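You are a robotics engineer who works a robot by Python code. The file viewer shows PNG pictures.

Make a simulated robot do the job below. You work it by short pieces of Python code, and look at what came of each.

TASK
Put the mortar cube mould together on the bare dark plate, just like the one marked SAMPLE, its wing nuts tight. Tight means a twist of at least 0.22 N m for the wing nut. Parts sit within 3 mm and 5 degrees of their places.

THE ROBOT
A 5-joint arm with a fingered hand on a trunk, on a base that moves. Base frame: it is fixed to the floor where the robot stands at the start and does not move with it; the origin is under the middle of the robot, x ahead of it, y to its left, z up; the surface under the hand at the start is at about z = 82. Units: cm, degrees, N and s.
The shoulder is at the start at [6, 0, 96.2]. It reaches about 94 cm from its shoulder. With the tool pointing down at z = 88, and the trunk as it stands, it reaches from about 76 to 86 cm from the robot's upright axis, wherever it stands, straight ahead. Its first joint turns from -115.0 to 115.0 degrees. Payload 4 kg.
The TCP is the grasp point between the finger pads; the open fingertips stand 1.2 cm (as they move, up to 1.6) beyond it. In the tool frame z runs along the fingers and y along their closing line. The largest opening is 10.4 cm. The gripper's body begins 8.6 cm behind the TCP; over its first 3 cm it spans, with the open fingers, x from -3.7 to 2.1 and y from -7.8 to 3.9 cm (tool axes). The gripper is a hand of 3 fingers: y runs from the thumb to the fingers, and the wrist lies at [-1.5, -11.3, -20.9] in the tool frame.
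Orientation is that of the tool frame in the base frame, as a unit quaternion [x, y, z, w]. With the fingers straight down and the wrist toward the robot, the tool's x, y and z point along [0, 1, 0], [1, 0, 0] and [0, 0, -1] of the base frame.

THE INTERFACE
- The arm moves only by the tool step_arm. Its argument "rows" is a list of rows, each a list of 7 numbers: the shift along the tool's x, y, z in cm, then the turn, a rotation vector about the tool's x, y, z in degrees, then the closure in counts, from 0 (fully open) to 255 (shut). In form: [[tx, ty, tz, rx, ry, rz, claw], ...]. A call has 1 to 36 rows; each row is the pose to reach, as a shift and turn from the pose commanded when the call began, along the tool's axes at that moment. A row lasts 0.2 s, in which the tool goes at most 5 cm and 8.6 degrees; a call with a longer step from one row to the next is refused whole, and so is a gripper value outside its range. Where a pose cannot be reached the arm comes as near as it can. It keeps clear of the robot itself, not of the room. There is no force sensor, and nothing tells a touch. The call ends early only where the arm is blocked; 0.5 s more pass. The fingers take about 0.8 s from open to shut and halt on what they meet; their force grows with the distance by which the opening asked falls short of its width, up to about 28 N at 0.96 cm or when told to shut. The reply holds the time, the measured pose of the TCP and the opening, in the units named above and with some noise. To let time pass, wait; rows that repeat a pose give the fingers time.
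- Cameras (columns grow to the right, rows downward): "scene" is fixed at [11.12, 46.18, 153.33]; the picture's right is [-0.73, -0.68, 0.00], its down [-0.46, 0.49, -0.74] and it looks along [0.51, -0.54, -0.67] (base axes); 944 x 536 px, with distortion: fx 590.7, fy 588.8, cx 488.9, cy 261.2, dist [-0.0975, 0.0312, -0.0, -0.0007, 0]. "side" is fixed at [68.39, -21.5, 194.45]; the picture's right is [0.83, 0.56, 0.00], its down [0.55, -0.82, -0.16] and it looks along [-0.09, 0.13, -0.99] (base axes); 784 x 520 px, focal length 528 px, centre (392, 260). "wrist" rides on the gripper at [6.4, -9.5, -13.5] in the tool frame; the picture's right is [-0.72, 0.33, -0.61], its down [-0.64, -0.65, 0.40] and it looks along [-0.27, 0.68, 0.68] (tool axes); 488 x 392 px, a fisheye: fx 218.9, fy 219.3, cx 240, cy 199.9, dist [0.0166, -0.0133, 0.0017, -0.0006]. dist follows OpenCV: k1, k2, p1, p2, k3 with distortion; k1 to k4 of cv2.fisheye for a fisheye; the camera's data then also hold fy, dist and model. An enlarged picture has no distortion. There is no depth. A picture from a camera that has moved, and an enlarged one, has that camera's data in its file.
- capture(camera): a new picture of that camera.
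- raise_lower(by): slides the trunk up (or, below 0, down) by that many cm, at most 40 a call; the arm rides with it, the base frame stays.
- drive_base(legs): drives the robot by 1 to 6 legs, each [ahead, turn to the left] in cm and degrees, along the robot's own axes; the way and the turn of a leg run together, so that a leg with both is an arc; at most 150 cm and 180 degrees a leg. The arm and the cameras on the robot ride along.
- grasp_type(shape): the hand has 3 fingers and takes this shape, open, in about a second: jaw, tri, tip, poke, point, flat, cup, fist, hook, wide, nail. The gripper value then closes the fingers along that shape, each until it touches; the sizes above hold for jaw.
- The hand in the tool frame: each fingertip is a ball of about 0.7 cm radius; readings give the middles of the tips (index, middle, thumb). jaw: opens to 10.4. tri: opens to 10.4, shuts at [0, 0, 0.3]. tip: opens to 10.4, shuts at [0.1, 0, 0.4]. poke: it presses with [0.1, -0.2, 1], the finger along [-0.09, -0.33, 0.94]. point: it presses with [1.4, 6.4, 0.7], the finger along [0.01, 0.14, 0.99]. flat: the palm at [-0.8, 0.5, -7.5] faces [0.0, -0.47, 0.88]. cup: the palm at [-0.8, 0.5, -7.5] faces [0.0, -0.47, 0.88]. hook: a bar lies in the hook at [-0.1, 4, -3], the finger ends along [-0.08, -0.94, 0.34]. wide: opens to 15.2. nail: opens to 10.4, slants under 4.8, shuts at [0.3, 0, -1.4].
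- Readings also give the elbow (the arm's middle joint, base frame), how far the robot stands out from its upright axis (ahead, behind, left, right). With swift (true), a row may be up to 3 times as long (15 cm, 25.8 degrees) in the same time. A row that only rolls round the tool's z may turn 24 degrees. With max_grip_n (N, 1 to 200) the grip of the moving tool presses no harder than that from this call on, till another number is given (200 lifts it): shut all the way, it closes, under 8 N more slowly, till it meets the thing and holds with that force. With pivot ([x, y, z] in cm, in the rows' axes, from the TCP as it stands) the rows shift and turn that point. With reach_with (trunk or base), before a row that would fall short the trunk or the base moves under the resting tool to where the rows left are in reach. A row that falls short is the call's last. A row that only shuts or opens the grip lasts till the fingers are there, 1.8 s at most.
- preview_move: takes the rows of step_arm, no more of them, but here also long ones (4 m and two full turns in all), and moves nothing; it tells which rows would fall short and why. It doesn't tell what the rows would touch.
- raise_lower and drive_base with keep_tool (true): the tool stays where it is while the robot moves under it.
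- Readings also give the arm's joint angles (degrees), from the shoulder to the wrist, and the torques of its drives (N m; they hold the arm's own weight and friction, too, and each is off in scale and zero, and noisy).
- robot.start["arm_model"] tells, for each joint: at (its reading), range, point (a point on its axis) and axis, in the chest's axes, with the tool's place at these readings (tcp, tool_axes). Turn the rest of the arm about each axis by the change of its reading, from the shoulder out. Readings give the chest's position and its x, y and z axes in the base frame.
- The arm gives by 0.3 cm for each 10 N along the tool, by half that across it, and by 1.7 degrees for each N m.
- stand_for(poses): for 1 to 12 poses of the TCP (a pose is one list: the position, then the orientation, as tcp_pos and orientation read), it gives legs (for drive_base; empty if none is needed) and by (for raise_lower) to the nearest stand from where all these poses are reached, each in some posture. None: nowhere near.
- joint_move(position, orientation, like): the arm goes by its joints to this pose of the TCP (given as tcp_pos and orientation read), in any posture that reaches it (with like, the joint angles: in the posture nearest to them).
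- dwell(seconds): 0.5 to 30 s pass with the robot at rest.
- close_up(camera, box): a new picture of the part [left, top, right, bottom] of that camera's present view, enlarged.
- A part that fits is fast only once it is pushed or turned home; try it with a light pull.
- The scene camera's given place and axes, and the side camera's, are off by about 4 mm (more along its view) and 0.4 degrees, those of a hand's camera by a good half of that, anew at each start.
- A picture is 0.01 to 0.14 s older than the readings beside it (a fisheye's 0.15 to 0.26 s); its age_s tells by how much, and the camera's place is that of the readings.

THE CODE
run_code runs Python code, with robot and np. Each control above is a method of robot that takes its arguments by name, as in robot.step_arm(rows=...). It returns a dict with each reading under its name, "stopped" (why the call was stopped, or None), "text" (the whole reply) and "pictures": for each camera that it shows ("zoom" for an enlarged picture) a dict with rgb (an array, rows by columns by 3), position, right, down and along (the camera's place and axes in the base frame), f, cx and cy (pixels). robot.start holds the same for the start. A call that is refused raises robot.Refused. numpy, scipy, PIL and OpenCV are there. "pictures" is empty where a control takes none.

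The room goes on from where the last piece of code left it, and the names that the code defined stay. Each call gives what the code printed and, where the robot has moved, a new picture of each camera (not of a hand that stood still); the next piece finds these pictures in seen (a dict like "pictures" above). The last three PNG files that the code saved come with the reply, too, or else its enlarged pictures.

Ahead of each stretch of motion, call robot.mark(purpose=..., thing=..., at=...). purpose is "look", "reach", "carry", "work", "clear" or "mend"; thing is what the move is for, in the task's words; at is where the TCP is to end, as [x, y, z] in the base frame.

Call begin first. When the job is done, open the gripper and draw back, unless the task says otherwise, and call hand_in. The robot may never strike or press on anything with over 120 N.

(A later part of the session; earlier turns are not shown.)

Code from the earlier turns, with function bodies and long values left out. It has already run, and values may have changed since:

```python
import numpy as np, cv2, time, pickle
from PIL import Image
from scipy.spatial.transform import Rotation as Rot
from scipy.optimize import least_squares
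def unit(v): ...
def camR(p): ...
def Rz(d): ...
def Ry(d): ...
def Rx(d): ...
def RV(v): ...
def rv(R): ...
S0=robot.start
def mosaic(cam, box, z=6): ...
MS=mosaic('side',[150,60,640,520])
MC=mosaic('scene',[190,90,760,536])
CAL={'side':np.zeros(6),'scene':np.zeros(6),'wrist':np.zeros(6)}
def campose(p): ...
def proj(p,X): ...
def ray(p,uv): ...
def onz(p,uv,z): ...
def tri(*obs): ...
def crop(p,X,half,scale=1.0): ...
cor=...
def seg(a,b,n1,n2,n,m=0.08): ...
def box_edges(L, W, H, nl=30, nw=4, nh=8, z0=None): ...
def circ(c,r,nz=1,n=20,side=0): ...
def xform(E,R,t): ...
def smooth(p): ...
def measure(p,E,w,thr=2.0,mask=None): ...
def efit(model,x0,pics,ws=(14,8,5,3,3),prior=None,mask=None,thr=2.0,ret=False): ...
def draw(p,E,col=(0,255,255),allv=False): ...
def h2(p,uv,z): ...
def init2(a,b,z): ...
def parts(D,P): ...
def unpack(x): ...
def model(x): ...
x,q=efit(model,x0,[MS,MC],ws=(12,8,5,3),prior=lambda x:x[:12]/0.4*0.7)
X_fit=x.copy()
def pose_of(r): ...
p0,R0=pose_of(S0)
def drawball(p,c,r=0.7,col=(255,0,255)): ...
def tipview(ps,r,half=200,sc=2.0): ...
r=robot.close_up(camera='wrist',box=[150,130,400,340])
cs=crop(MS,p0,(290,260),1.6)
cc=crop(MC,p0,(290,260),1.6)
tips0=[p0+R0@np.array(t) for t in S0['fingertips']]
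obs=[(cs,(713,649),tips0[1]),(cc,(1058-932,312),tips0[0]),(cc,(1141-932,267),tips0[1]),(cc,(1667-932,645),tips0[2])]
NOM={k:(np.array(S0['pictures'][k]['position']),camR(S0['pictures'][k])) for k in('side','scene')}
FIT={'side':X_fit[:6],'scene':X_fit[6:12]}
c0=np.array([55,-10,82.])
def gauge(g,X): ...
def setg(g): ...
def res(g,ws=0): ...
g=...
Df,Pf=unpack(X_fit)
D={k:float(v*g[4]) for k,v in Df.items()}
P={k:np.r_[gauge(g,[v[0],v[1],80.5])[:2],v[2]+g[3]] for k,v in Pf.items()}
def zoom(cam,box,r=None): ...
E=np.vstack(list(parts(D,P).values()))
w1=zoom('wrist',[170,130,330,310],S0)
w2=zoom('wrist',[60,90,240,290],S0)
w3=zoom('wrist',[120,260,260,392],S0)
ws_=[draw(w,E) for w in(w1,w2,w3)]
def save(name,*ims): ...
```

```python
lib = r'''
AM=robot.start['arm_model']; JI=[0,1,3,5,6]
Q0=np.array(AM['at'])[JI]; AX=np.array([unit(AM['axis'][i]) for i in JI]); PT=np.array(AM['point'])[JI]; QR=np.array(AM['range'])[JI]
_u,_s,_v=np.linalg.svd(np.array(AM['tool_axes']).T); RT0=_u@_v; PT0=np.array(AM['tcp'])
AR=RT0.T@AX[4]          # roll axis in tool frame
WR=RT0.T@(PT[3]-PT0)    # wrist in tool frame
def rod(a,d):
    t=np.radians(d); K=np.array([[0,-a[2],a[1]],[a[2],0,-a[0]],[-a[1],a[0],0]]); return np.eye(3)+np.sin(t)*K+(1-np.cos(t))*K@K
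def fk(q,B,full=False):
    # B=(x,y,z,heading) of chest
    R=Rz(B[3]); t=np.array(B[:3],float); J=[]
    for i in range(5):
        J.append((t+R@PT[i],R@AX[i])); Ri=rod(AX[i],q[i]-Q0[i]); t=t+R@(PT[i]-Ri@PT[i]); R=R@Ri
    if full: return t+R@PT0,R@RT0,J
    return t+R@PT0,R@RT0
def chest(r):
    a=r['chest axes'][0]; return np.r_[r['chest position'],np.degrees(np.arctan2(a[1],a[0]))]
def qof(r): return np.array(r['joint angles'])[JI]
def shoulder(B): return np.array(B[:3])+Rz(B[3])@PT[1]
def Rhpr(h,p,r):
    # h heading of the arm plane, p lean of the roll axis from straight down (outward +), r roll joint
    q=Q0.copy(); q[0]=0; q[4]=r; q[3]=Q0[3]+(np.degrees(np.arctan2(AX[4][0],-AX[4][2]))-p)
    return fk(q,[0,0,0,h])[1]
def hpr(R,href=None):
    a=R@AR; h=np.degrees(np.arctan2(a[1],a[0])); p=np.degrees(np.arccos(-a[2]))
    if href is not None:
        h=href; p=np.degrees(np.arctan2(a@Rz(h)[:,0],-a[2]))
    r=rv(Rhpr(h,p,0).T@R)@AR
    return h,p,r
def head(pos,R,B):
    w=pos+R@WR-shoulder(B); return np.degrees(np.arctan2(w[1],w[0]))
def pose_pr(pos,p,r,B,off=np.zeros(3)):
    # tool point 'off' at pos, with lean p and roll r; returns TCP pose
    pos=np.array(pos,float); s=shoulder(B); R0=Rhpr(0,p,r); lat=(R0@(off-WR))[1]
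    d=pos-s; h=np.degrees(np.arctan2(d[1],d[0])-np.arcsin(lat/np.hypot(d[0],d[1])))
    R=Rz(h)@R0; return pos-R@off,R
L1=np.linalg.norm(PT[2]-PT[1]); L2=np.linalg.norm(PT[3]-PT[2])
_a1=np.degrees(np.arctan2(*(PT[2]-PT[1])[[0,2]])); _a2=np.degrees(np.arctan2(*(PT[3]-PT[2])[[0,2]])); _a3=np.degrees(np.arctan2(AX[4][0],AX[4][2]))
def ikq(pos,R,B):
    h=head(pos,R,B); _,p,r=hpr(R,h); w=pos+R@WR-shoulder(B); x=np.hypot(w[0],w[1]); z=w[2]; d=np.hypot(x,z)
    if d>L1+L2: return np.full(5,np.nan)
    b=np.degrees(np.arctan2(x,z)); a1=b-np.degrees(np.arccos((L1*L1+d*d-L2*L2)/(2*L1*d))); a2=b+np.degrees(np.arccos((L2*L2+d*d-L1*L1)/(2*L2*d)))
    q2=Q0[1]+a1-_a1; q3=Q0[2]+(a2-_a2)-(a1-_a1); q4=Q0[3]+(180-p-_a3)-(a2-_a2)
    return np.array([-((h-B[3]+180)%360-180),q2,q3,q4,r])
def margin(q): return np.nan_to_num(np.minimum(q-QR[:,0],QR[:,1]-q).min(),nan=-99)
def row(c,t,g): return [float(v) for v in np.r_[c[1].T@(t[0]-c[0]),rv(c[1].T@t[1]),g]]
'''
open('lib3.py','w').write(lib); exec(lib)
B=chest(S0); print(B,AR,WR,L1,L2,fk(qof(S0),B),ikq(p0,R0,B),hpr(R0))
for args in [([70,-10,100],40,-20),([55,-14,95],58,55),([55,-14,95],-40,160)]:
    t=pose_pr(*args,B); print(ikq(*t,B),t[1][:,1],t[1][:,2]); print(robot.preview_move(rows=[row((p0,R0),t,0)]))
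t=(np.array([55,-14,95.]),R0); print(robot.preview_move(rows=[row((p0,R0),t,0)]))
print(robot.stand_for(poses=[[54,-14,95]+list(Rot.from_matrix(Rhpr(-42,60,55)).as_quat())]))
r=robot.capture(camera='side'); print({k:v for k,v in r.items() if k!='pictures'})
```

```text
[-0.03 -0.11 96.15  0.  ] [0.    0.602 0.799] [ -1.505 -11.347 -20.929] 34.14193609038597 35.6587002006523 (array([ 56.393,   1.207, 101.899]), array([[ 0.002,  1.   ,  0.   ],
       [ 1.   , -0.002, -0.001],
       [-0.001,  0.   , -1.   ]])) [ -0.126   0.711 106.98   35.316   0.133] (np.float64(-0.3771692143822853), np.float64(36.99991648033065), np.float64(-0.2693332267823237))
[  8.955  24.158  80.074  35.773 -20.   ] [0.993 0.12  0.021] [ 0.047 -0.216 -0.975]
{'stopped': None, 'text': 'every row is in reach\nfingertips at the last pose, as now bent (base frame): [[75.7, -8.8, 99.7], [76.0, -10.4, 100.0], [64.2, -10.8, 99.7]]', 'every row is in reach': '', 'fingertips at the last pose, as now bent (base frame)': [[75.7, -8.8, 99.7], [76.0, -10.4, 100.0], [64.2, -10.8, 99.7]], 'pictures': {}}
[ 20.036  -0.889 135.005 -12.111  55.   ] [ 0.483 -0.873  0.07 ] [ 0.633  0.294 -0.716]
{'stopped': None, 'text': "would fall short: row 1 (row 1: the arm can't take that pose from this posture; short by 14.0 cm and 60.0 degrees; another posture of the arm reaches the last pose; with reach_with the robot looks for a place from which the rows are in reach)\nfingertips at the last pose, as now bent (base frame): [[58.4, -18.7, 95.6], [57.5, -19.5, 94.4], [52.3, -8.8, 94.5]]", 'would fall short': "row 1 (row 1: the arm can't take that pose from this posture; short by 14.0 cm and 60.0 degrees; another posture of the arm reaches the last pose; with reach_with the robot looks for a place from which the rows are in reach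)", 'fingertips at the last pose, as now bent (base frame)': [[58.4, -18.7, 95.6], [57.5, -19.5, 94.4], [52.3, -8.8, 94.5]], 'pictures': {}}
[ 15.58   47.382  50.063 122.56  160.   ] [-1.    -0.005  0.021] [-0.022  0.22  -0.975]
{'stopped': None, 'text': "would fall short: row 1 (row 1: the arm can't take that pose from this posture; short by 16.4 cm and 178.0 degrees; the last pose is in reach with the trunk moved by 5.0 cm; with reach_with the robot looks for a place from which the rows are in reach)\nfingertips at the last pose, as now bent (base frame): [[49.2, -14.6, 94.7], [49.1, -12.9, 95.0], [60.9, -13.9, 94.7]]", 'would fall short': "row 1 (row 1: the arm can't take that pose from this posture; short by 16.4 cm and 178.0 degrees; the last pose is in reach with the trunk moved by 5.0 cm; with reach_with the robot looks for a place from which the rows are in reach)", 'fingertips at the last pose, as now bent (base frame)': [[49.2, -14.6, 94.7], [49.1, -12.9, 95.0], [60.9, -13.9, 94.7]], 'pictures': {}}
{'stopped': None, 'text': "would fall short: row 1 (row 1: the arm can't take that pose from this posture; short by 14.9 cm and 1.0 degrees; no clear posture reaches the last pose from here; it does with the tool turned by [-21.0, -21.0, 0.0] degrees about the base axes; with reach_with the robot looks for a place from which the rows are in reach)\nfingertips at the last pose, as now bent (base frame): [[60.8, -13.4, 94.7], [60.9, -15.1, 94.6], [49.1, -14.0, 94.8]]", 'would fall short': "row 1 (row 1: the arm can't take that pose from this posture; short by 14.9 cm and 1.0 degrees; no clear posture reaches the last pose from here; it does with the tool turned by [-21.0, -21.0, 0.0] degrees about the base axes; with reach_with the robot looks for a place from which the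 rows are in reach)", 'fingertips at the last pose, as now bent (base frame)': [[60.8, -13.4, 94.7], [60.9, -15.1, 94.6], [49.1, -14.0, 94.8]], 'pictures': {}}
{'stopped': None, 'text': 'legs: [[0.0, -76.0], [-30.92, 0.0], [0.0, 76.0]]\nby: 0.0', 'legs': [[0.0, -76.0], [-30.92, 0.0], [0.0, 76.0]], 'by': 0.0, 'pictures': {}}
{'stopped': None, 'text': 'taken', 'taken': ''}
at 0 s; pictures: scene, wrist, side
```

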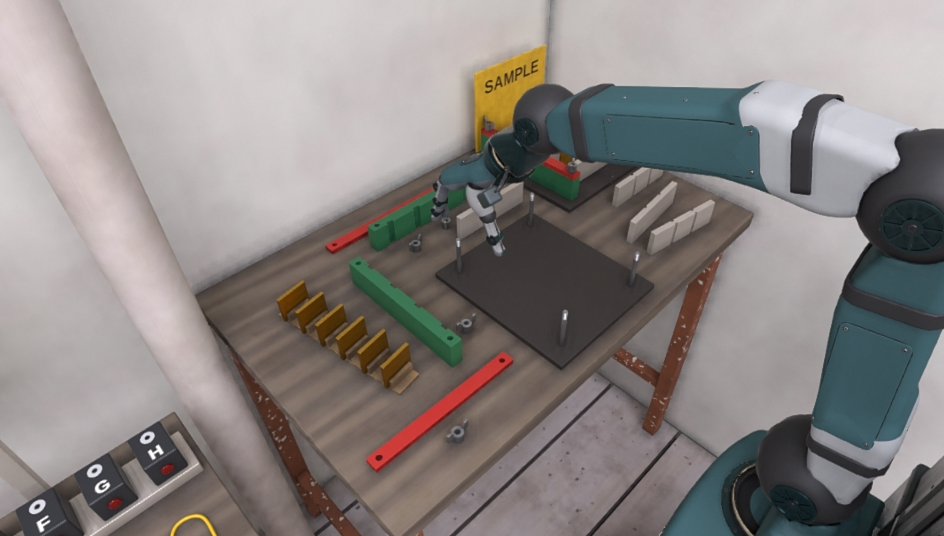

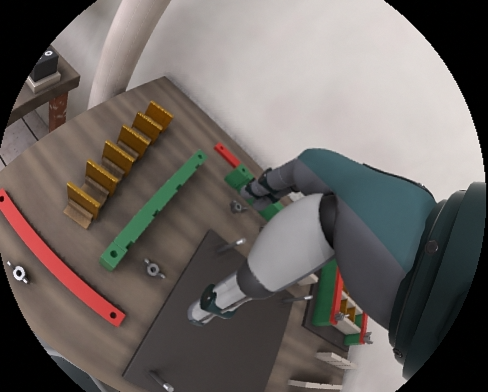

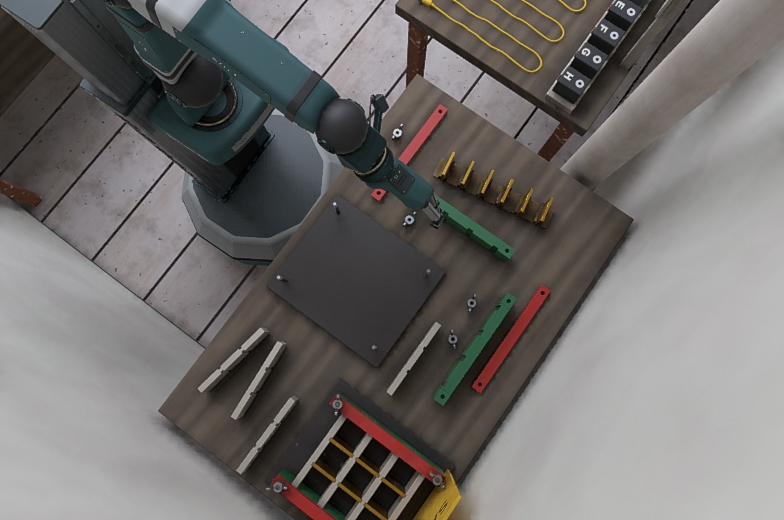

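```python
for rw in [[0.5,0,0,0,0,0],[1,0,0,0,0,0],[1.5,0,0,0,0,0],[2,0,0,0,0,0],[3,0,0,0,0,0],[-1,0,0,0,0,0],[-1.5,0,0,0,0,0],[-2,0,0,0,0,0],[-3,0,0,0,0,0],[0,0,0,0,0,1],[0,0,0,0,0,2],[0,0,0,0,0,3],[0,0,0,0,0,5],[0,0,0,0,0,-2],[0,0,0,0,0,-3],[0,0,0,0,3,0],[0,0,0,0,-3,0]]:
    print(rw,robot.preview_move(rows=[rw+[0]])['text'].split('\n')[0][:130])
SS=dict(S0['pictures']['side'],cam='side')
z=zoom('side',[380,0,500,80]); z2=zoom('side',[160,90,380,280])
print('left table corner',[onz(SS,(396,2),zz) for zz in(79,82)])
def floorcirc(p,c,r,z,col=(0,255,255)):
    a=np.radians(np.arange(0,360,3))
    for u in proj(p,np.c_[c[0]+r*np.cos(a),c[1]+r*np.sin(a),0*a+z]): cv2.circle(p['rgb'],(int(u[0]),int(u[1])),1,col,-1)
z2['rgb']=z2['rgb'].copy(); floorcirc(z2,(0,0),28.6,10); floorcirc(z2,(0,0),32.6,10,(255,0,255))
save('a.png',z,z2)
print({k:v for k,v in z.items() if k!='rgb'})
```

```text
[0.5, 0, 0, 0, 0, 0] every row is in reach
[1, 0, 0, 0, 0, 0] every row is in reach
[1.5, 0, 0, 0, 0, 0] every row is in reach
[2, 0, 0, 0, 0, 0] every row is in reach
[3, 0, 0, 0, 0, 0] would fall short: row 1 (row 1: the arm can't take that pose from this posture; short by 1.2 cm and 1.0 degrees; no clear posture 
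[-1, 0, 0, 0, 0, 0] every row is in reach
[-1.5, 0, 0, 0, 0, 0] every row is in reach
[-2, 0, 0, 0, 0, 0] every row is in reach
[-3, 0, 0, 0, 0, 0] would fall short: row 1 (row 1: the arm can't take that pose from this posture; short by 1.2 cm and 1.0 degrees; no clear posture 
[0, 0, 0, 0, 0, 1] every row is in reach
[0, 0, 0, 0, 0, 2] every row is in reach
[0, 0, 0, 0, 0, 3] every row is in reach
[0, 0, 0, 0, 0, 5] would fall short: row 1 (row 1: the arm can't take that pose from this posture; short by 0.2 cm and 3.0 degrees; no clear posture 
[0, 0, 0, 0, 0, -2] every row is in reach
[0, 0, 0, 0, 0, -3] every row is in reach
[0, 0, 0, 0, 3, 0] every row is in reach
[0, 0, 0, 0, -3, 0] every row is in reach
left table corner [array([23.698, 46.463, 79.   ]), array([24.863, 44.692, 82.   ])]
{'position': array([ 68.39, -21.5 , 194.45]), 'right': array([0.832, 0.555, 0.   ]), 'down': array([ 0.549, -0.821, -0.157]), 'along': array([-0.087,  0.13 , -0.988]), 'f': 3432.3, 'cx': 80.0, 'cy': 1690.0, 'age_s': 0.031, 'cam': 'side'}
at 0 s; pictures: scene, wrist, side, a.png
```

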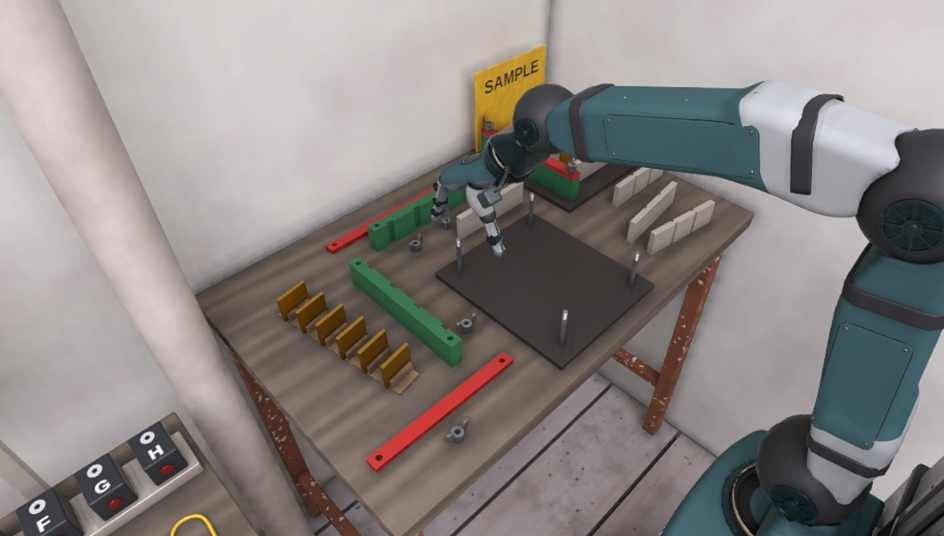

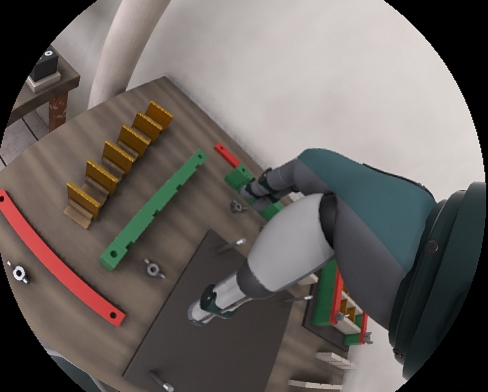

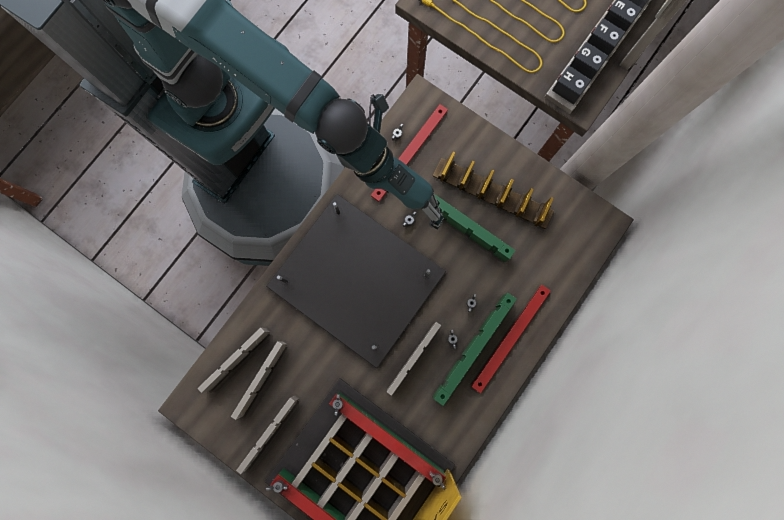

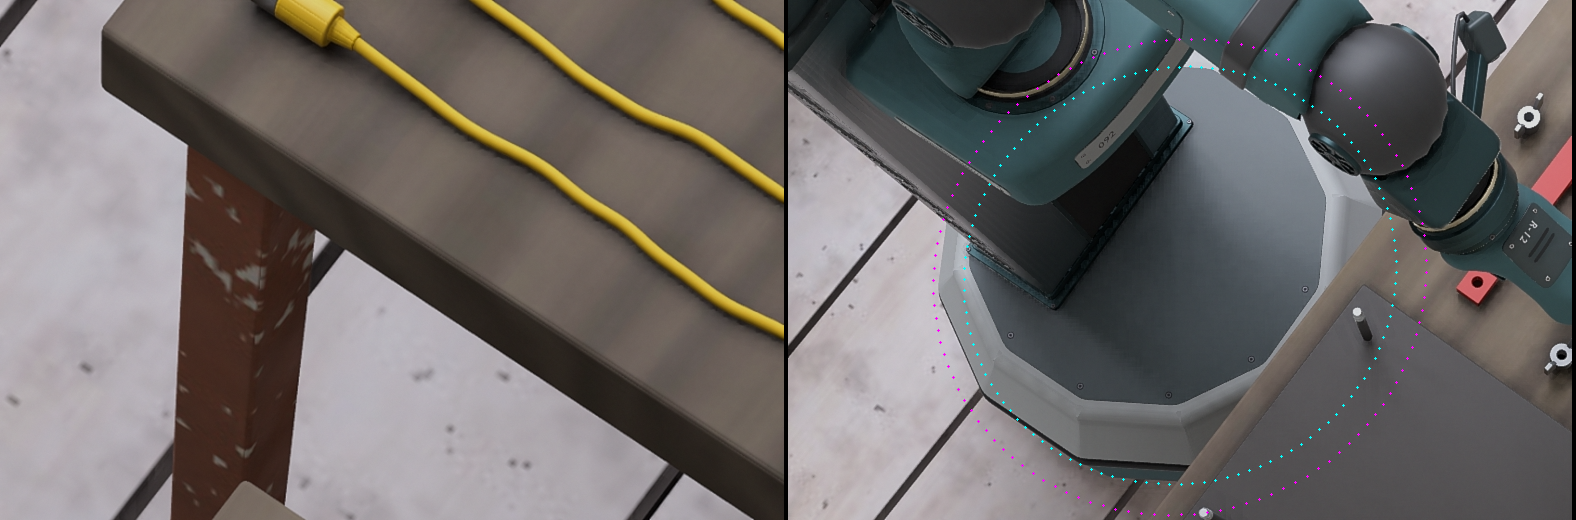

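```python
z=zoom('side',[0,0,200,260]); z2=zoom('side',[180,0,440,170])
save('a.png',z,z2)
z=zoom('side',[380,0,500,80]); print([onz(z,u,zz) for u,zz in[((102,88),78),((188,146),78),((262,196),78),((315,230),78),((102,27),82)]])
z3=zoom('scene',[280,430,560,536]); save('b.png',z3)
print(onz(MC,np.array([1410,1040])*2,0),onz(MC,np.array([1444,1064])*2,0),onz(MC,np.array([1463,1050])*2,0),onz(MC,np.array([1650,1140])*2,0))
print([onz(MS,np.array(u)*2,81.85) for u in[(803,42),(24,1053),(1451,479)]])
```

```text
[array([24.879, 44.42 , 78.   ]), array([28.843, 44.213, 78.   ]), array([32.237, 44.033, 78.   ]), array([34.617, 43.966, 78.   ]), array([25.046, 44.156, 82.   ])]
[ 42.058 -54.624   0.   ] [ 38.215 -54.586   0.   ] [ 37.659 -57.188   0.   ] [ 19.83  -60.738   0.   ]
[array([38.972, 32.39 , 81.85 ]), array([ 35.17 , -59.951,  81.85 ]), array([96.993, 29.801, 81.85 ])]
at 0 s; pictures: a.png, b.png
```

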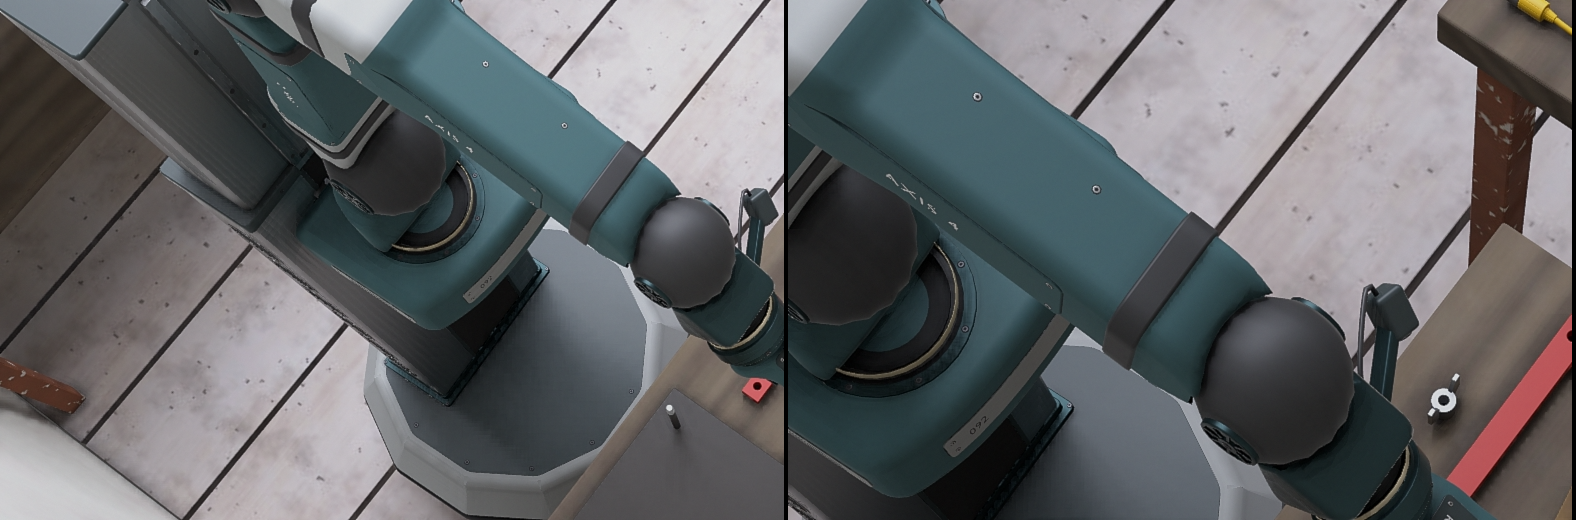

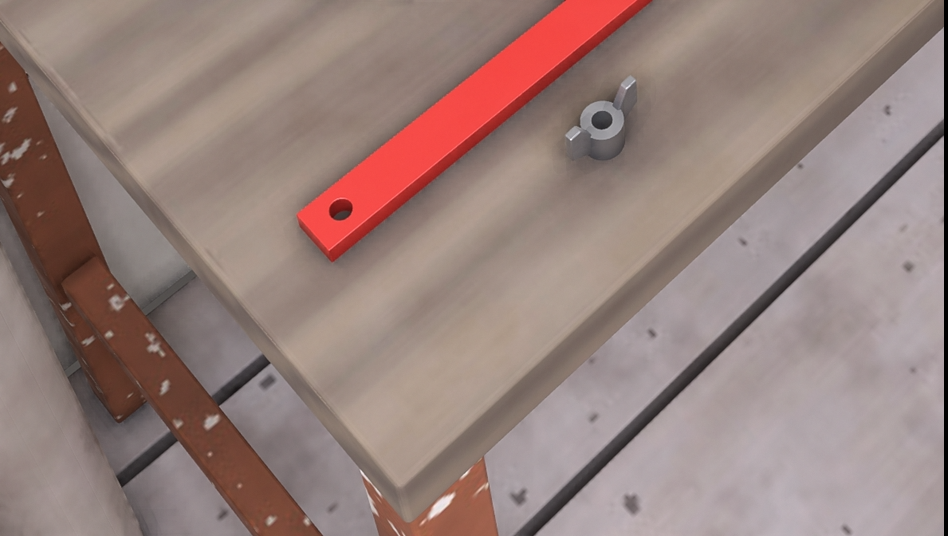

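```python
def ontool(p,uv,ax,val,pose):
    C,d=ray(p,uv); C=pose[1].T@(C-pose[0]); d=pose[1].T@d; return C+d*(val-C[ax])/d[ax]
T0=(p0,R0)
for n,uv,xv in[('iPIP',(1058-932,173),1.9),('iDIP',(1039-932,272),1.6),('tIP',(1590-932,543),1.0),('tMCP',(1557-932,312),0.2),('iMCP',(1060-932,25),1.6),('tmeta',(1480-932,130),0.3),('cam',(1575-932,122),6.6)]:
    print(n,ontool(cc,uv,0,xv,T0))
for n,uv,xv in[('mMCP',(640,465),-1.2),('iMCP',(690,335),1.0),('mPIP',(727,634),-2.1),('mDIP',(728,676),-1.9)]:
    print(n,ontool(cs,uv,0,xv,T0))
BODY=[((-1.5,-11.3,-20.9),(-1.5,-11.3,-20.9),5.2),((-1.5,-9.5,-18.4),(-1.5,-8.3,-16.8),4.7),((-1.5,-6.5,-14.4),(-1.3,-6.0,-13.8),3.4),
((-1.8,-4.5,-12.4),(-1.5,1.6,-9.0),1.9),((0.2,-4.5,-12.4),(0.6,1.8,-9.0),1.7),((7.0,-10.4,-14.4),(7.0,-10.4,-14.4),2.2),((7.0,-10.4,-14.4),(2,-10,-17),1.3)]
def fingers(tips):
    i,m,t=[np.array(a,float) for a in tips]; out=[]
    for tip,mcp,Ls in((i,np.array([1.0,2.8,-8.0]),(4.3,2.4,1.9)),(m,np.array([-1.2,3.1,-8.0]),(4.7,2.8,1.9))):
        d=tip-mcp; u=unit(d); n=unit(np.cross(u,[1,0,0])); L=np.linalg.norm(d)
        def ch(b): 
            a=np.array([0,b,1.7*b]); return np.cumsum(np.c_[np.cos(a),-np.sin(a)]*np.array(Ls)[:,None],0)
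        bs=np.linspace(0,1.8,60); b=bs[np.argmin([abs(np.linalg.norm(ch(b)[-1])-L) for b in bs])]; c=ch(b); a=-np.arctan2(c[-1,1],c[-1,0])
        c=c@np.array([[np.cos(a),np.sin(a)],[-np.sin(a),np.cos(a)]]); J=[mcp]+[mcp+u*k[0]+n*k[1] for k in c[:2]]+[tip]
        out+=[(J[0],J[1],1.0),(J[1],J[2],0.9),(J[2],J[3],0.75)]
    cmc=np.array([0.2,-5.2,-11.0]); d=t-cmc; u=unit(d); n=-unit(np.cross(u,[1,0,0])); L=np.linalg.norm(d)
    a=cmc+u*L*0.47+n*0.5; b=cmc+u*L*0.80+n*0.4
    out+=[(cmc,cmc+(a-cmc)*0.55,2.0),(a,a,1.25),(a,b,1.0),(b,t,0.78)]
    return out
def drawcaps(p,pose,caps):
    for a,b,r in caps:
        for s in np.linspace(0,1,1 if np.allclose(a,b) else 3): drawball(p,pose[0]+pose[1]@(np.array(a)*(1-s)+np.array(b)*s),r)
    return p
caps=BODY+fingers(S0['fingertips'])
ctr=p0+R0@np.array([0,-4,-10])
save('a.png',drawcaps(crop(MS,ctr,(520,520),0.9),T0,caps),drawcaps(crop(MC,ctr,(520,560),0.9),T0,caps))
```

```text
iPIP [ 1.9    4.093 -3.909]
iDIP [ 1.6    5.055 -1.454]
tIP [ 1.    -5.455 -1.91 ]
tMCP [ 0.2   -4.106 -4.764]
iMCP [ 1.6    4.145 -6.3  ]
tmeta [ 0.3   -2.8   -7.228]
cam [  6.6   -10.459 -14.533]
mMCP [-1.2    3.725 -8.027]
iMCP [ 1.     3.255 -8.767]
mPIP [-2.1    6.381 -4.863]
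mDIP [-1.9    6.594 -1.333]
at 0 s; pictures: a.png
```

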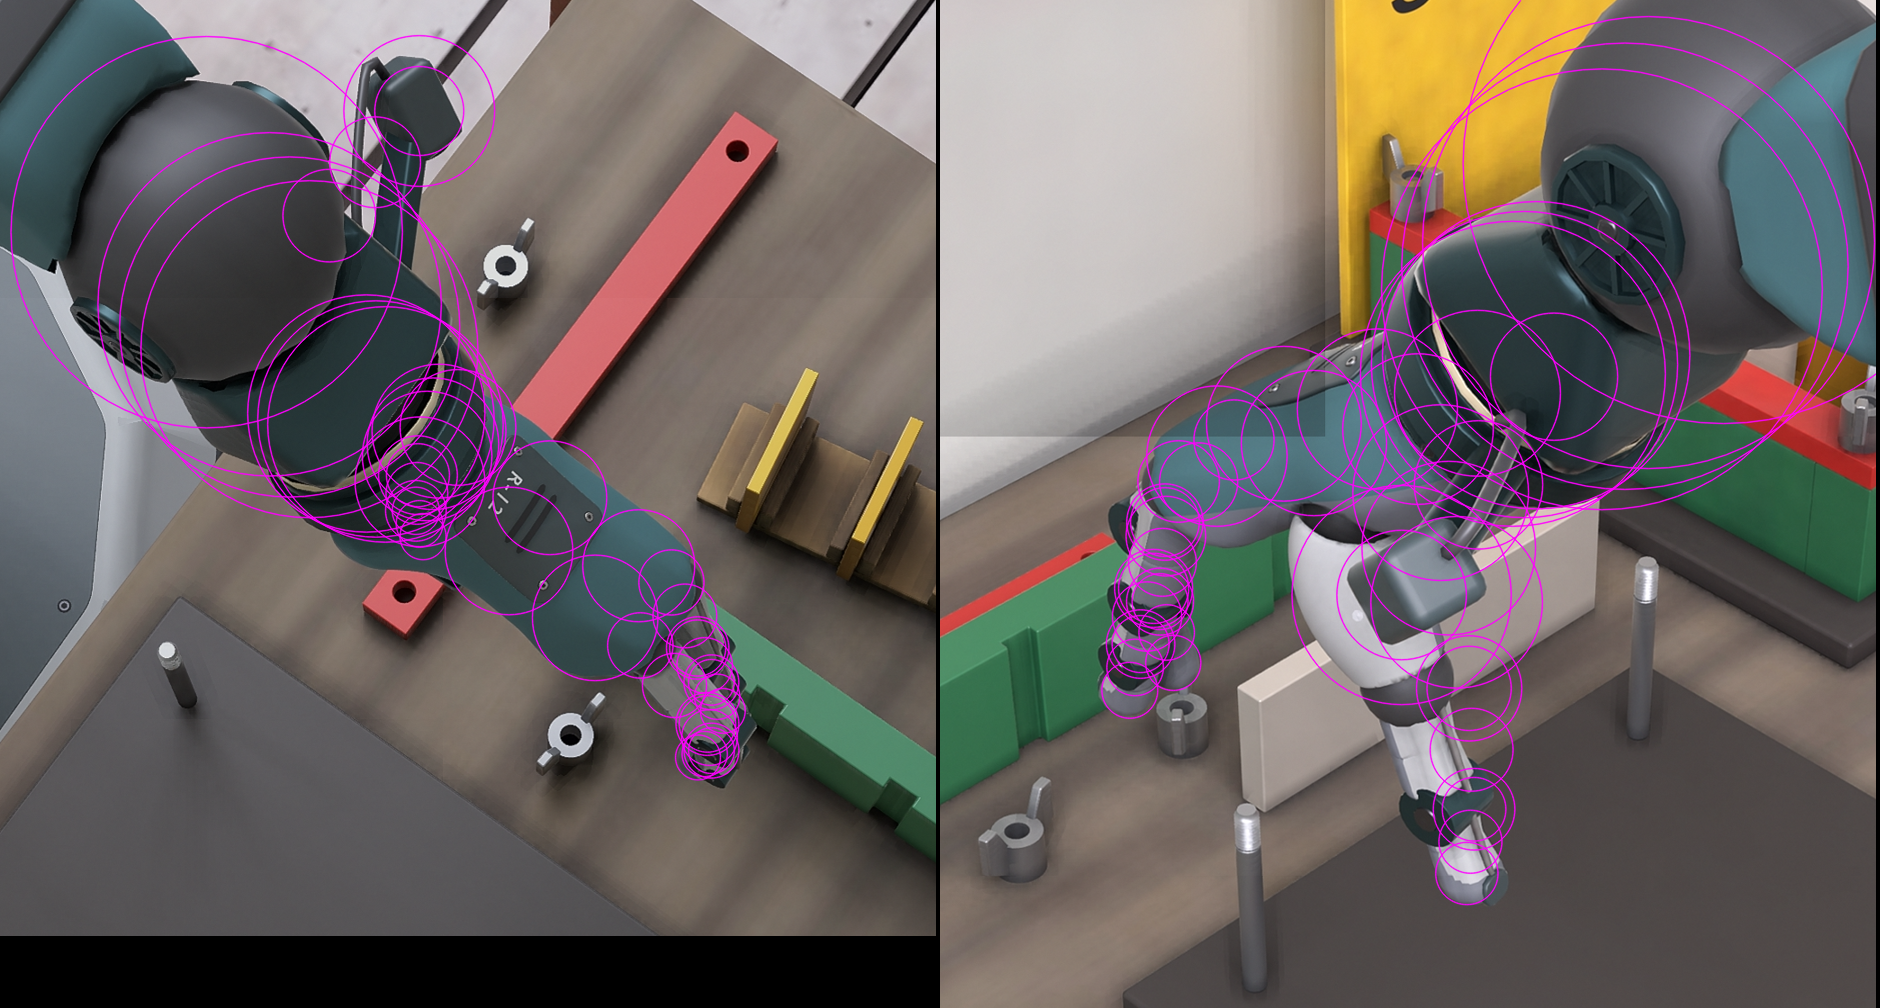

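```python
lib = r'''
BODY=[((-1.5,-11.3,-20.9),(-1.5,-11.3,-20.9),4.2),((-1.5,-9.5,-18.4),(-1.5,-8.3,-16.8),4.1),((-1.5,-6.5,-14.4),(-1.3,-6.0,-13.8),3.2),
((-1.9,-4.8,-12.0),(-1.5,1.8,-9.0),1.9),((0.2,-4.5,-12.4),(0.6,1.8,-9.0),1.7),((6.8,-10.4,-14.4),(6.8,-10.4,-14.4),1.9),((6.8,-10.4,-14.4),(2,-10,-17),1.1)]
def chain(mcp,tip,Ls,sg,k=1.7):
    d=tip-mcp; u=unit(d); n=sg*unit(np.cross(u,[1,0,0])); L=np.linalg.norm(d); bs=np.linspace(0,1.8,90)
    A=bs[:,None]*np.array([0,1,k]); cx=np.cumsum(np.cos(A)*Ls,1); cy=np.cumsum(-np.sin(A)*Ls,1)
    j=np.argmin(abs(np.hypot(cx[:,-1],cy[:,-1])-L)); c=np.c_[cx[j],cy[j]]; a=-np.arctan2(c[-1,1],c[-1,0])
    c=c@np.array([[np.cos(a),np.sin(a)],[-np.sin(a),np.cos(a)]]); return [mcp]+[mcp+u*q[0]+n*q[1] for q in c[:2]]+[tip]
def fingers(tips):
    i,m,t=[np.array(a,float) for a in tips]; out=[]
    for tip,mcp,Ls in((i,np.array([1.0,3.0,-8.2]),(4.4,2.7,2.0)),(m,np.array([-1.2,3.4,-8.2]),(4.7,2.9,2.0))):
        J=chain(mcp,tip,np.array(Ls),1); out+=[(J[0],J[1],1.0),(J[1],J[2],0.92),(J[2],J[3],0.72)]
    J=chain(np.array([0.1,-2.6,-10.0]),t,np.array([5.4,3.2,2.3]),-1,2.0)
    return out+[(J[0],J[0]+(J[1]-J[0])*0.5,1.9),(J[1],J[1],1.2),(J[1],J[2],1.0),(J[2],J[3],0.75)]
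def tipsfor(w): return [[0.6,w/2+0.7,0.4],[-1.1,w/2+0.7,0.4],[0,-w/2-0.78,0.3]]
def spheres(caps,step=0.6):
    o=[]
    for a,b,r in caps:
        a=np.array(a,float);b=np.array(b,float); n=max(1,int(np.ceil(np.linalg.norm(b-a)/(step*r)))+1)
        for s in np.linspace(0,1,n): o.append(np.r_[a+(b-a)*s,r])
    return np.array(o)
SB=spheres(BODY)
def handsph(pose,tips,B=None):
    S=np.vstack([SB,spheres(fingers(tips))]); S[:,:3]=S[:,:3]@pose[1].T+pose[0]
    if B is not None:
        q=ikq(*pose,B)
        if np.isfinite(q).all():
            J=fk(q,B,True)[2]; S=np.vstack([S,spheres([(J[1][0],J[2][0],6.0),(J[2][0],(J[2][0]+J[3][0])/2,5.5),((J[2][0]+J[3][0])/2,J[3][0],4.4)])])
    return S
def sdf(b,X):
    c,R,h=b; d=abs((X-c)@R)-h; return np.linalg.norm(np.maximum(d,0),axis=-1)+np.minimum(d.max(-1),0)
def clear(pose,tips,skip=(),B=None,n=3):
    S=handsph(pose,tips,B); o=[(round(float((sdf(b,S[:,:3])-S[:,3]).min()),2),k) for k,b in W.items() if k not in skip]
    return sorted(o)[:n]
def boxpts(b,step=0.7):
    c,R,h=b; g=[np.linspace(-a,a,max(2,int(2*a/step)+1)) for a in h]; X=np.stack(np.meshgrid(*g),-1).reshape(-1,3)
    return X[(abs(X)>=h-1e-9).sum(1)>=1]@R.T+c
def boxclear(b,skip=(),n=3):
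    X=boxpts(b); return sorted([(round(float(sdf(v,X).min()),2),k) for k,v in W.items() if k not in skip])[:n]
def cnt(w): return float(np.clip(255*(1-w/10.4),0,255))
class St: pass
ST=St(); LOG=[]
def Bnow(): 
    b=np.mean(ST.Bs,0); b[2]=np.mean(ST.zs); return b
def note(r,base=False):
    ST.last=r; LOG.append({k:v for k,v in r.items() if k not in('pictures','text')}); b=chest(r)
    if base: ST.Bs=[];ST.zs=[]
    if ST.zs and abs(b[2]-np.mean(ST.zs))>0.4: ST.zs=[]
    ST.Bs.append(b); ST.zs.append(b[2])
    if r.get('stopped'): print('STOPPED',r['stopped'])
def show(r=None):
    r=r or ST.last; p,R=pose_of(r)
    print('t',r['time_s'],'tcp',p,'err',p-ST.cmd[0],rv(R@ST.cmd[1].T),'w',r['grip_width'],'q',qof(r),'tq',np.array(r['joint torques'])[JI],'B',Bnow(),'tips',r['fingertips'])
def cur(off=np.zeros(3)):
    p,R=ST.cmd; _,pp,rr=hpr(R,head(p,R,Bnow())); return np.r_[p+R@off,pp,rr]
def timeline(wps,start,B,off,sm=0.5,v=18,om=32):
    # wps: (x,y,z,p,r,g[,speed]); returns samples at 0.2 s
    pts=[np.array(start,float)]; T=[0]
    for w in wps:
        a=pts[-1]; b=np.array([a[i] if w[i] is None else w[i] for i in range(6)],float); sp=w[6] if len(w)>6 else 1
        if sp<0: dt=-sp
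        else:
            Ps=[pose_pr(q[:3],q[3],q[4],B,off) for q in np.linspace(a,b,9)]
            dist=max(np.linalg.norm(Ps[i+1][0]-Ps[i][0]) for i in range(8))*8; ang=max(np.linalg.norm(rv(Ps[i][1].T@Ps[i+1][1])) for i in range(8))*8
            dt=max(dist/v/sp,ang/om/min(sp,1.25),abs(b[5]-a[5])/300,0.02)
        pts.append(b); T.append(T[-1]+dt)
    n=int(np.ceil((T[-1]+sm)/0.2-1e-6)); k=(n*0.2-sm)/T[-1]; T=np.array(T)*k; pts=np.array(pts); out=[]
    for i in range(1,n+1):
        tt=i*0.2-np.linspace(0,sm,21); out.append([np.interp(tt,T,pts[:,j]).mean() for j in range(6)])
    return np.array(out)
def plan(wps,off=np.zeros(3),sm=0.5,**kw):
    B=Bnow(); off=np.array(off,float); s=np.r_[cur(off),ST.g]; S=timeline(wps,s,B,off,sm,**kw)
    return [(pose_pr(q[:3],q[3],q[4],B,off),q[5]) for q in S]
def check(pl,skip=(),held=None,w=None,B=None,verbose=True):
    B=Bnow() if B is None else B; best={}; hb={}; m=99
    for i,(t,g) in enumerate(pl):
        ww=w if w is not None else 10.4*(1-g/255)
        for d,k in clear(t,tipsfor(ww),skip,B,4):
            if d<best.get(k,(99,))[0]: best[k]=(d,i)
        if held is not None:
            for d,k in boxclear((t[0]+t[1]@held[0],t[1]@held[1],held[2]),skip):
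                if d<hb.get(k,(99,))[0]: hb[k]=(d,i)
        m=min(m,margin(ikq(*t,B)))
    f=lambda b:sorted([(v[0],k,v[1]) for k,v in b.items()])[:5]
    print('rows',len(pl),'joint margin',round(m,1),'q_end',ikq(*pl[-1][0],B),'hand',f(best),'held',f(hb))
def run(pl,**kw):
    for i in range(0,len(pl),36):
        part=pl[i:i+36]; rows=[row(ST.cmd,t,int(round(g))) for t,g in part]
        r=robot.step_arm(rows=rows,**kw); ST.cmd=part[-1][0]; ST.g=part[-1][1]; note(r)
        if r.get('stopped') or 'short' in r['text']:
            print(r['text']); ST.cmd=pose_of(r); break
    show(); return r
def prev(pl): print(robot.preview_move(rows=[row(ST.cmd,t,int(round(g))) for t,g in pl[:36]])['text'].split('\n')[0][:250])
def grip(g,n=1,**kw): return run([(ST.cmd,g)]*n,**kw)
def legend(B,legs):
    x,y,h=B[0],B[1],B[3]
    for s,t in legs:
        c=s*np.sinc(t/360); x+=c*np.cos(np.radians(h+t/2)); y+=c*np.sin(np.radians(h+t/2)); h+=t
    return np.array([x,y,B[2],h])
def ride(pose,B0,B1):
    R=Rz(B1[3]-B0[3]); return (B1[:3]+R@(pose[0]-B0[:3]),R@pose[1])
def drive(legs,**kw):
    B0=Bnow(); m0=pose_of(ST.last); r=robot.drive_base(legs=[[float(a),float(b)] for a,b in legs],**kw); note(r,True); B1=Bnow(); m1=pose_of(r)
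    c=ride(ST.cmd,B0,B1); m=ride(m0,B0,B1); ST.cmd=(c[0]+(m1[0]-m[0]),c[1])
    if kw.get('keep_tool'): ST.cmd=m1
    print('wanted',legend(B0,legs),'got',B1,r['robot x, y, heading']); show(); return r
def lift(by,**kw):
    B0=Bnow(); m0=pose_of(ST.last); r=robot.raise_lower(by=float(by),**kw); ST.zs=[]; note(r)
    if not kw.get('keep_tool'): ST.cmd=(ST.cmd[0]+[0,0,by],ST.cmd[1])
    show(); return r
def mark(purpose,thing,at): robot.mark(purpose=purpose,thing=thing,at=[round(float(a),1) for a in at[:3]])
TIP=np.array([0,0,0.35])
def align(pos,yhead,B,p=None,r0=0,p0=40,off=TIP,level=False):
    # lean and roll that put the closing line nearest to the level direction yhead
    n=Rz(yhead)[:,0]
    def f(x):
        y=pose_pr(pos,x[0] if p is None else p,x[1],B,off)[1][:,1]
        return np.r_[(y-n)*([1e-3,1e-3,1] if level else 1),1e-4*(x[0]-p0)/50]
    x=least_squares(f,[p0,r0]).x; pp=x[0] if p is None else p; R=pose_pr(pos,pp,x[1],B,off)[1]; y=R[:,1]
    return pp,x[1],dict(yaw=round(np.degrees(np.arctan2(y[1],y[0]))-yhead,1),dip=round(np.degrees(np.arcsin(y[2])),1),a=round(np.degrees(np.arcsin(R[2,0])),1))
'''
open('lib4.py','w').write(lib); exec(lib)
ZT=81.85; ZP=ZT+0.98
DIM={'R':(26.18,2.2,0.95),'G':(26.18,2.2,4.94),'W':(17.09,1.18,4.94),'A':(5.5,0.59,4.94)}
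W={}
for k,(x,y,a) in P.items():
    if k=='PL': continue
    d=np.array(DIM[k[0]]); W[k]=(np.array([x,y,ZT+d[2]/2+(0.6 if k[0]=='A' else 0)]),Rz(a),d/2)
PC=np.array([P['PL'][0],P['PL'][1],ZP]); PY=P['PL'][2]; RP=Rz(PY)
def onplate(x,y,z=0): return PC+RP@np.array([x,y,z],float)
W['plate']=(onplate(0,0,-0.49),RP,np.array([14.59,12.58,0.49]))
HS=D['HS']/2; SY=D['SY']/2; SH=D['SH']
for n,(s,t) in dict(NL=(-1,1),NR=(-1,-1),FL=(1,1),FR=(1,-1)).items(): W['s'+n]=(onplate(s*HS,t*SY,SH/2),RP,np.array([.4,.4,SH/2]))
W['table']=(np.array([66.1,-15,ZT-2]),RP,np.array([29.1,46.2,2]))
W['rack']=(np.array([68.25,17.82,ZT+1.0]),Rz(7.5),np.array([13.5,2.4,1.0]))
W['wallR']=(np.array([30,-70.5,100]),np.eye(3),np.array([100,10,100.]))
W['wallF']=(np.array([110,0,100]),np.eye(3),np.array([10,100,100.]))
W['sample']=(np.array([77,-46.5,ZT+5.3]),RP,np.array([14.6,12.6,5.3]))
W['sign']=(np.array([91.5,-46,ZT+11]),RP,np.array([1.5,12,11]))
NUT={}
for k in('n1','n2','n3','n4'):
    a,b=cor[k]; NUT[k]=tri((MS,np.array(a)*2+.5),(MC,np.array(b)*2+.5))[0]; print(k,NUT[k]); W[k]=(np.r_[NUT[k][:2],ZT+1.35],np.eye(3),np.array([1.6,1.9,1.35]))
print('sample nut',[tri((MS,np.array(cor[k][0])*2+.5),(MC,np.array(cor[k][1])*2+.5))[0] for k in('sn1','sn2','sNL')])
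ST.Bs=[np.array([0,0,96.2,0.])];ST.zs=[96.2];ST.g=0;ST.cmd=(p0,Rhpr(-0.0,37,0)); ST.last=S0; print(rv(R0@ST.cmd[1].T))
B1=legend(Bnow(),[[14.5,-105],[-26.3,30]]); print(B1,shoulder(B1))
g2=W['G2'][0]+[0,0,1.0]
a=align(g2,-2.33,B1,r0=-20); print(a,ikq(*pose_pr(g2,a[0],a[1],B1,TIP),B1),clear(pose_pr(g2,a[0],a[1],B1,TIP),tipsfor(4.4),B=B1))
for pos in(onplate(0,0,3.5),onplate(0,-SY,3.5)):
  for pp in(50,55,60):
    a=align(pos,PY-90,B1,p=pp,r0=50); t=pose_pr(pos,a[0],a[1],B1,TIP); print(a,head(*t,B1),ikq(*t,B1),clear(t,tipsfor(2.2),B=B1))
```

```text
n1 [43.29  17.462 83.378]
n2 [56.42   2.415 83.368]
n3 [77.179 -5.366 83.308]
n4 [ 77.872 -13.903  83.319]
sample nut [array([ 65.597, -36.993,  90.526]), array([ 88.84 , -37.871,  90.691]), array([42.698, -4.786, 90.361])]
[-0.166  0.001 -0.165]
[  7.643  16.04   96.2   -75.   ] [ 9.186 10.242 96.21 ]
(np.float64(38.63299544478844), np.float64(-19.474192417794345), {'yaw': np.float64(0.0), 'dip': np.float64(-0.0), 'a': np.float64(-12.0)}) [-57.226  55.362  50.306  35.704 -19.474] [(0.07, 'n4'), (1.08, 'G2'), (1.97, 'R2')]
(50, np.float64(68.78907296289901), {'yaw': np.float64(9.9), 'dip': np.float64(-9.5), 'a': np.float64(45.6)}) -33.455090860906644 [-41.545  10.454 135.523 -15.972  68.789] [(1.66, 'plate'), (2.64, 'table'), (4.53, 'sNR')]
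(55, np.float64(70.86496504360021), {'yaw': np.float64(9.3), 'dip': np.float64(-7.5), 'a': np.float64(50.7)}) -33.44983769287096 [-41.55   11.612 138.452 -25.059  70.865] [(1.66, 'plate'), (2.64, 'table'), (4.17, 'sNL')]
(60, np.float64(73.13898690243433), {'yaw': np.float64(8.7), 'dip': np.float64(-5.8), 'a': np.float64(56.0)}) -33.43730063379287 [-41.563  13.563 140.911 -34.469  73.139] [(1.66, 'plate'), (2.64, 'table'), (3.22, 'sNL')]
(50, np.float64(62.37254599461387), {'yaw': np.float64(5.4), 'dip': np.float64(-5.9), 'a': np.float64(42.7)}) -41.57060030030454 [-33.429  16.43  125.824 -12.249  62.373] [(1.81, 'plate'), (1.9, 'sNR'), (2.79, 'table')]
(55, np.float64(64.92746191617978), {'yaw': np.float64(4.3), 'dip': np.float64(-3.9), 'a': np.float64(47.9)}) -41.58464193253001 [-33.415  17.154 128.969 -21.117  64.927] [(0.92, 'sNR'), (1.81, 'plate'), (2.79, 'table')]
(60, np.float64(67.78720901901869), {'yaw': np.float64(3.0), 'dip': np.float64(-2.3), 'a': np.float64(53.3)}) -41.59064388623542 [-33.409  18.591 131.634 -30.22   67.787] [(0.04, 'sNR'), (1.8, 'plate'), (2.78, 'table')]
at 0 s; pictures: none, as the robot has not moved
```

```python
B=Bnow(); s=shoulder(B)
g2=W['G2'][0]+[0,0,1.15]
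mark('reach','green end wall (far one)',g2)
def arc(hd,r,z): return list(s[:2]+r*np.array([np.cos(np.radians(hd)),np.sin(np.radians(hd))]))+[z]
pl=plan([arc(22,50.5,102)+[37.5,-6,50],arc(44,50.5,102)+[38,-12,100],arc(66,50.5,102)+[38.5,-18,cnt(4.6)]],v=22,om=38)
check(pl); prev(pl)
r=run(pl); print(r['text'])
```

```text
rows 16 joint margin 17.0 q_end [-65.613   0.337 107.523  33.645 -18.   ] hand [(12.66, 'sFL', 0), (13.48, 'A0', 4), (13.67, 'A1', 3), (14.03, 'sNL', 0), (14.05, 'G1', 1)] held []
every row is in reach
t 3.7 tcp [ 26.5   46.24 101.92] err [-0.04   0.116 -0.08 ] [-0.177  0.058  0.18 ] w 4.54 q [-65.6   0.4 107.3  33.8 -18.2] tq [ 0.22 -9.76 -8.64 -0.63  0.11] B [-0.015 -0.05  96.175  0.   ] tips [[0.58, 3.04, 0.42], [-1.16, 2.91, 0.45], [-0.04, -2.96, 0.29]]
time_s: 3.7
tcp_pos: [26.5, 46.24, 101.92]
orientation: [0.086, 0.992, -0.009, 0.096]
grip_width: 4.54
shape: jaw
fingertips: [[0.58, 3.04, 0.42], [-1.16, 2.91, 0.45], [-0.04, -2.96, 0.29]]
joint angles: [-65.6, 0.4, 0.0, 107.3, 0.0, 33.8, -18.2]
joint torques: [0.22, -9.76, 0.15, -8.64, 0.06, -0.63, 0.11]
elbow: [7.87, 3.53, 130.06]
joints allow a turn about the tool's z of: [0.0, 0.0]
trunk travel left (down, up): [-47.5, 51.5]
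robot x, y, heading: [0.14, 0.08, -0.1]
stands out: [29.3, 28.6, 52.7, 32.6]
chest position: [-0.03, -0.1, 96.15]
chest axes: [[1.0, 0.0, 0.0], [0.0, 1.0, -0.0002], [0.0, 0.0002, 1.0]]
at 4 s; pictures: scene, wrist, side
```

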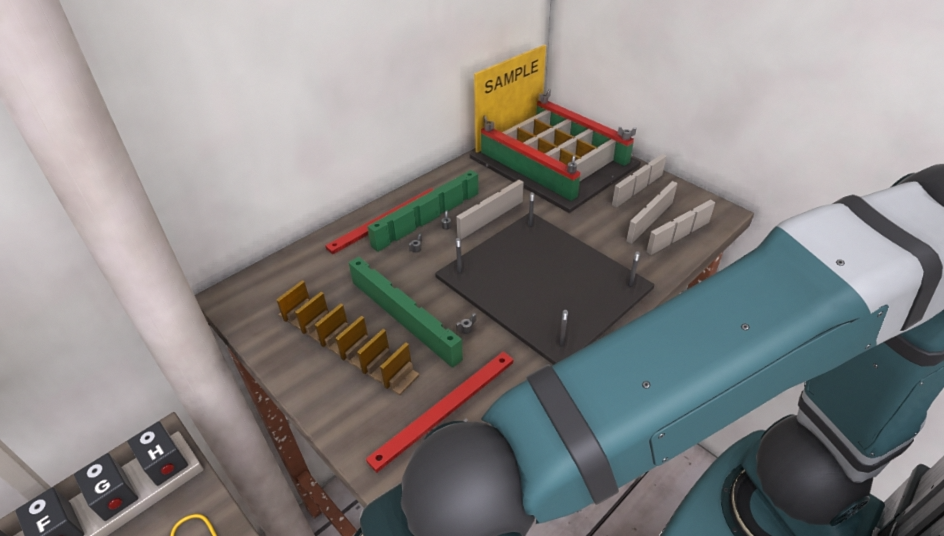

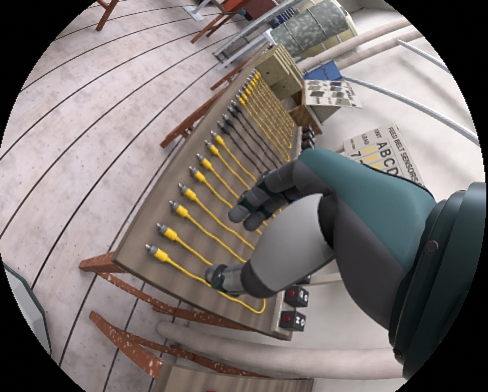

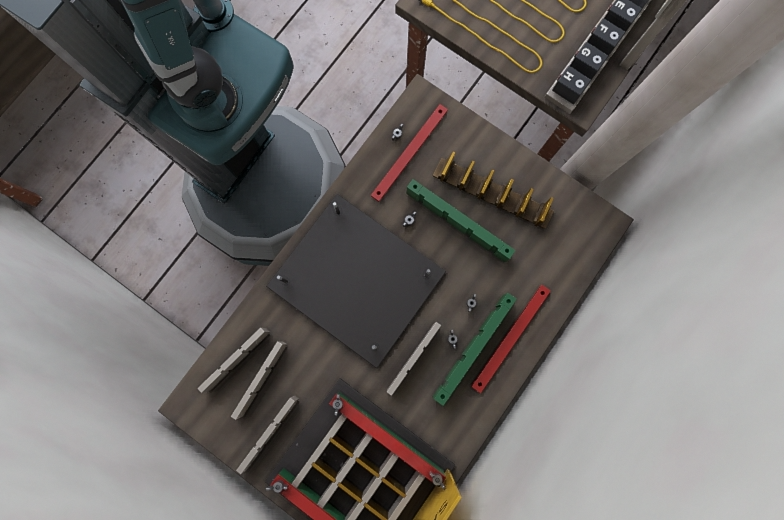

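```python
z=zoom('scene',[465,80,655,215]); 
w=zoom('wrist',[40,220,200,370],ST.last)
w2=dict(w); w2['rgb']=w['rgb'].copy()
for X in [(28,47,0),(32,47,0),(28,51,0),(41.5,27,0),(41.5,31,0),(45.5,31,0)]: drawball(w2,np.array(X,float),0.8)
floorcirc(w2,(0,0),28.6,10); floorcirc(w2,(0,0),32.6,10,(255,0,255))
save('a.png',z,cv2.resize(w2['rgb'],None,fx=1.5,fy=1.5))
```

```text
at 4 s; pictures: a.png
```

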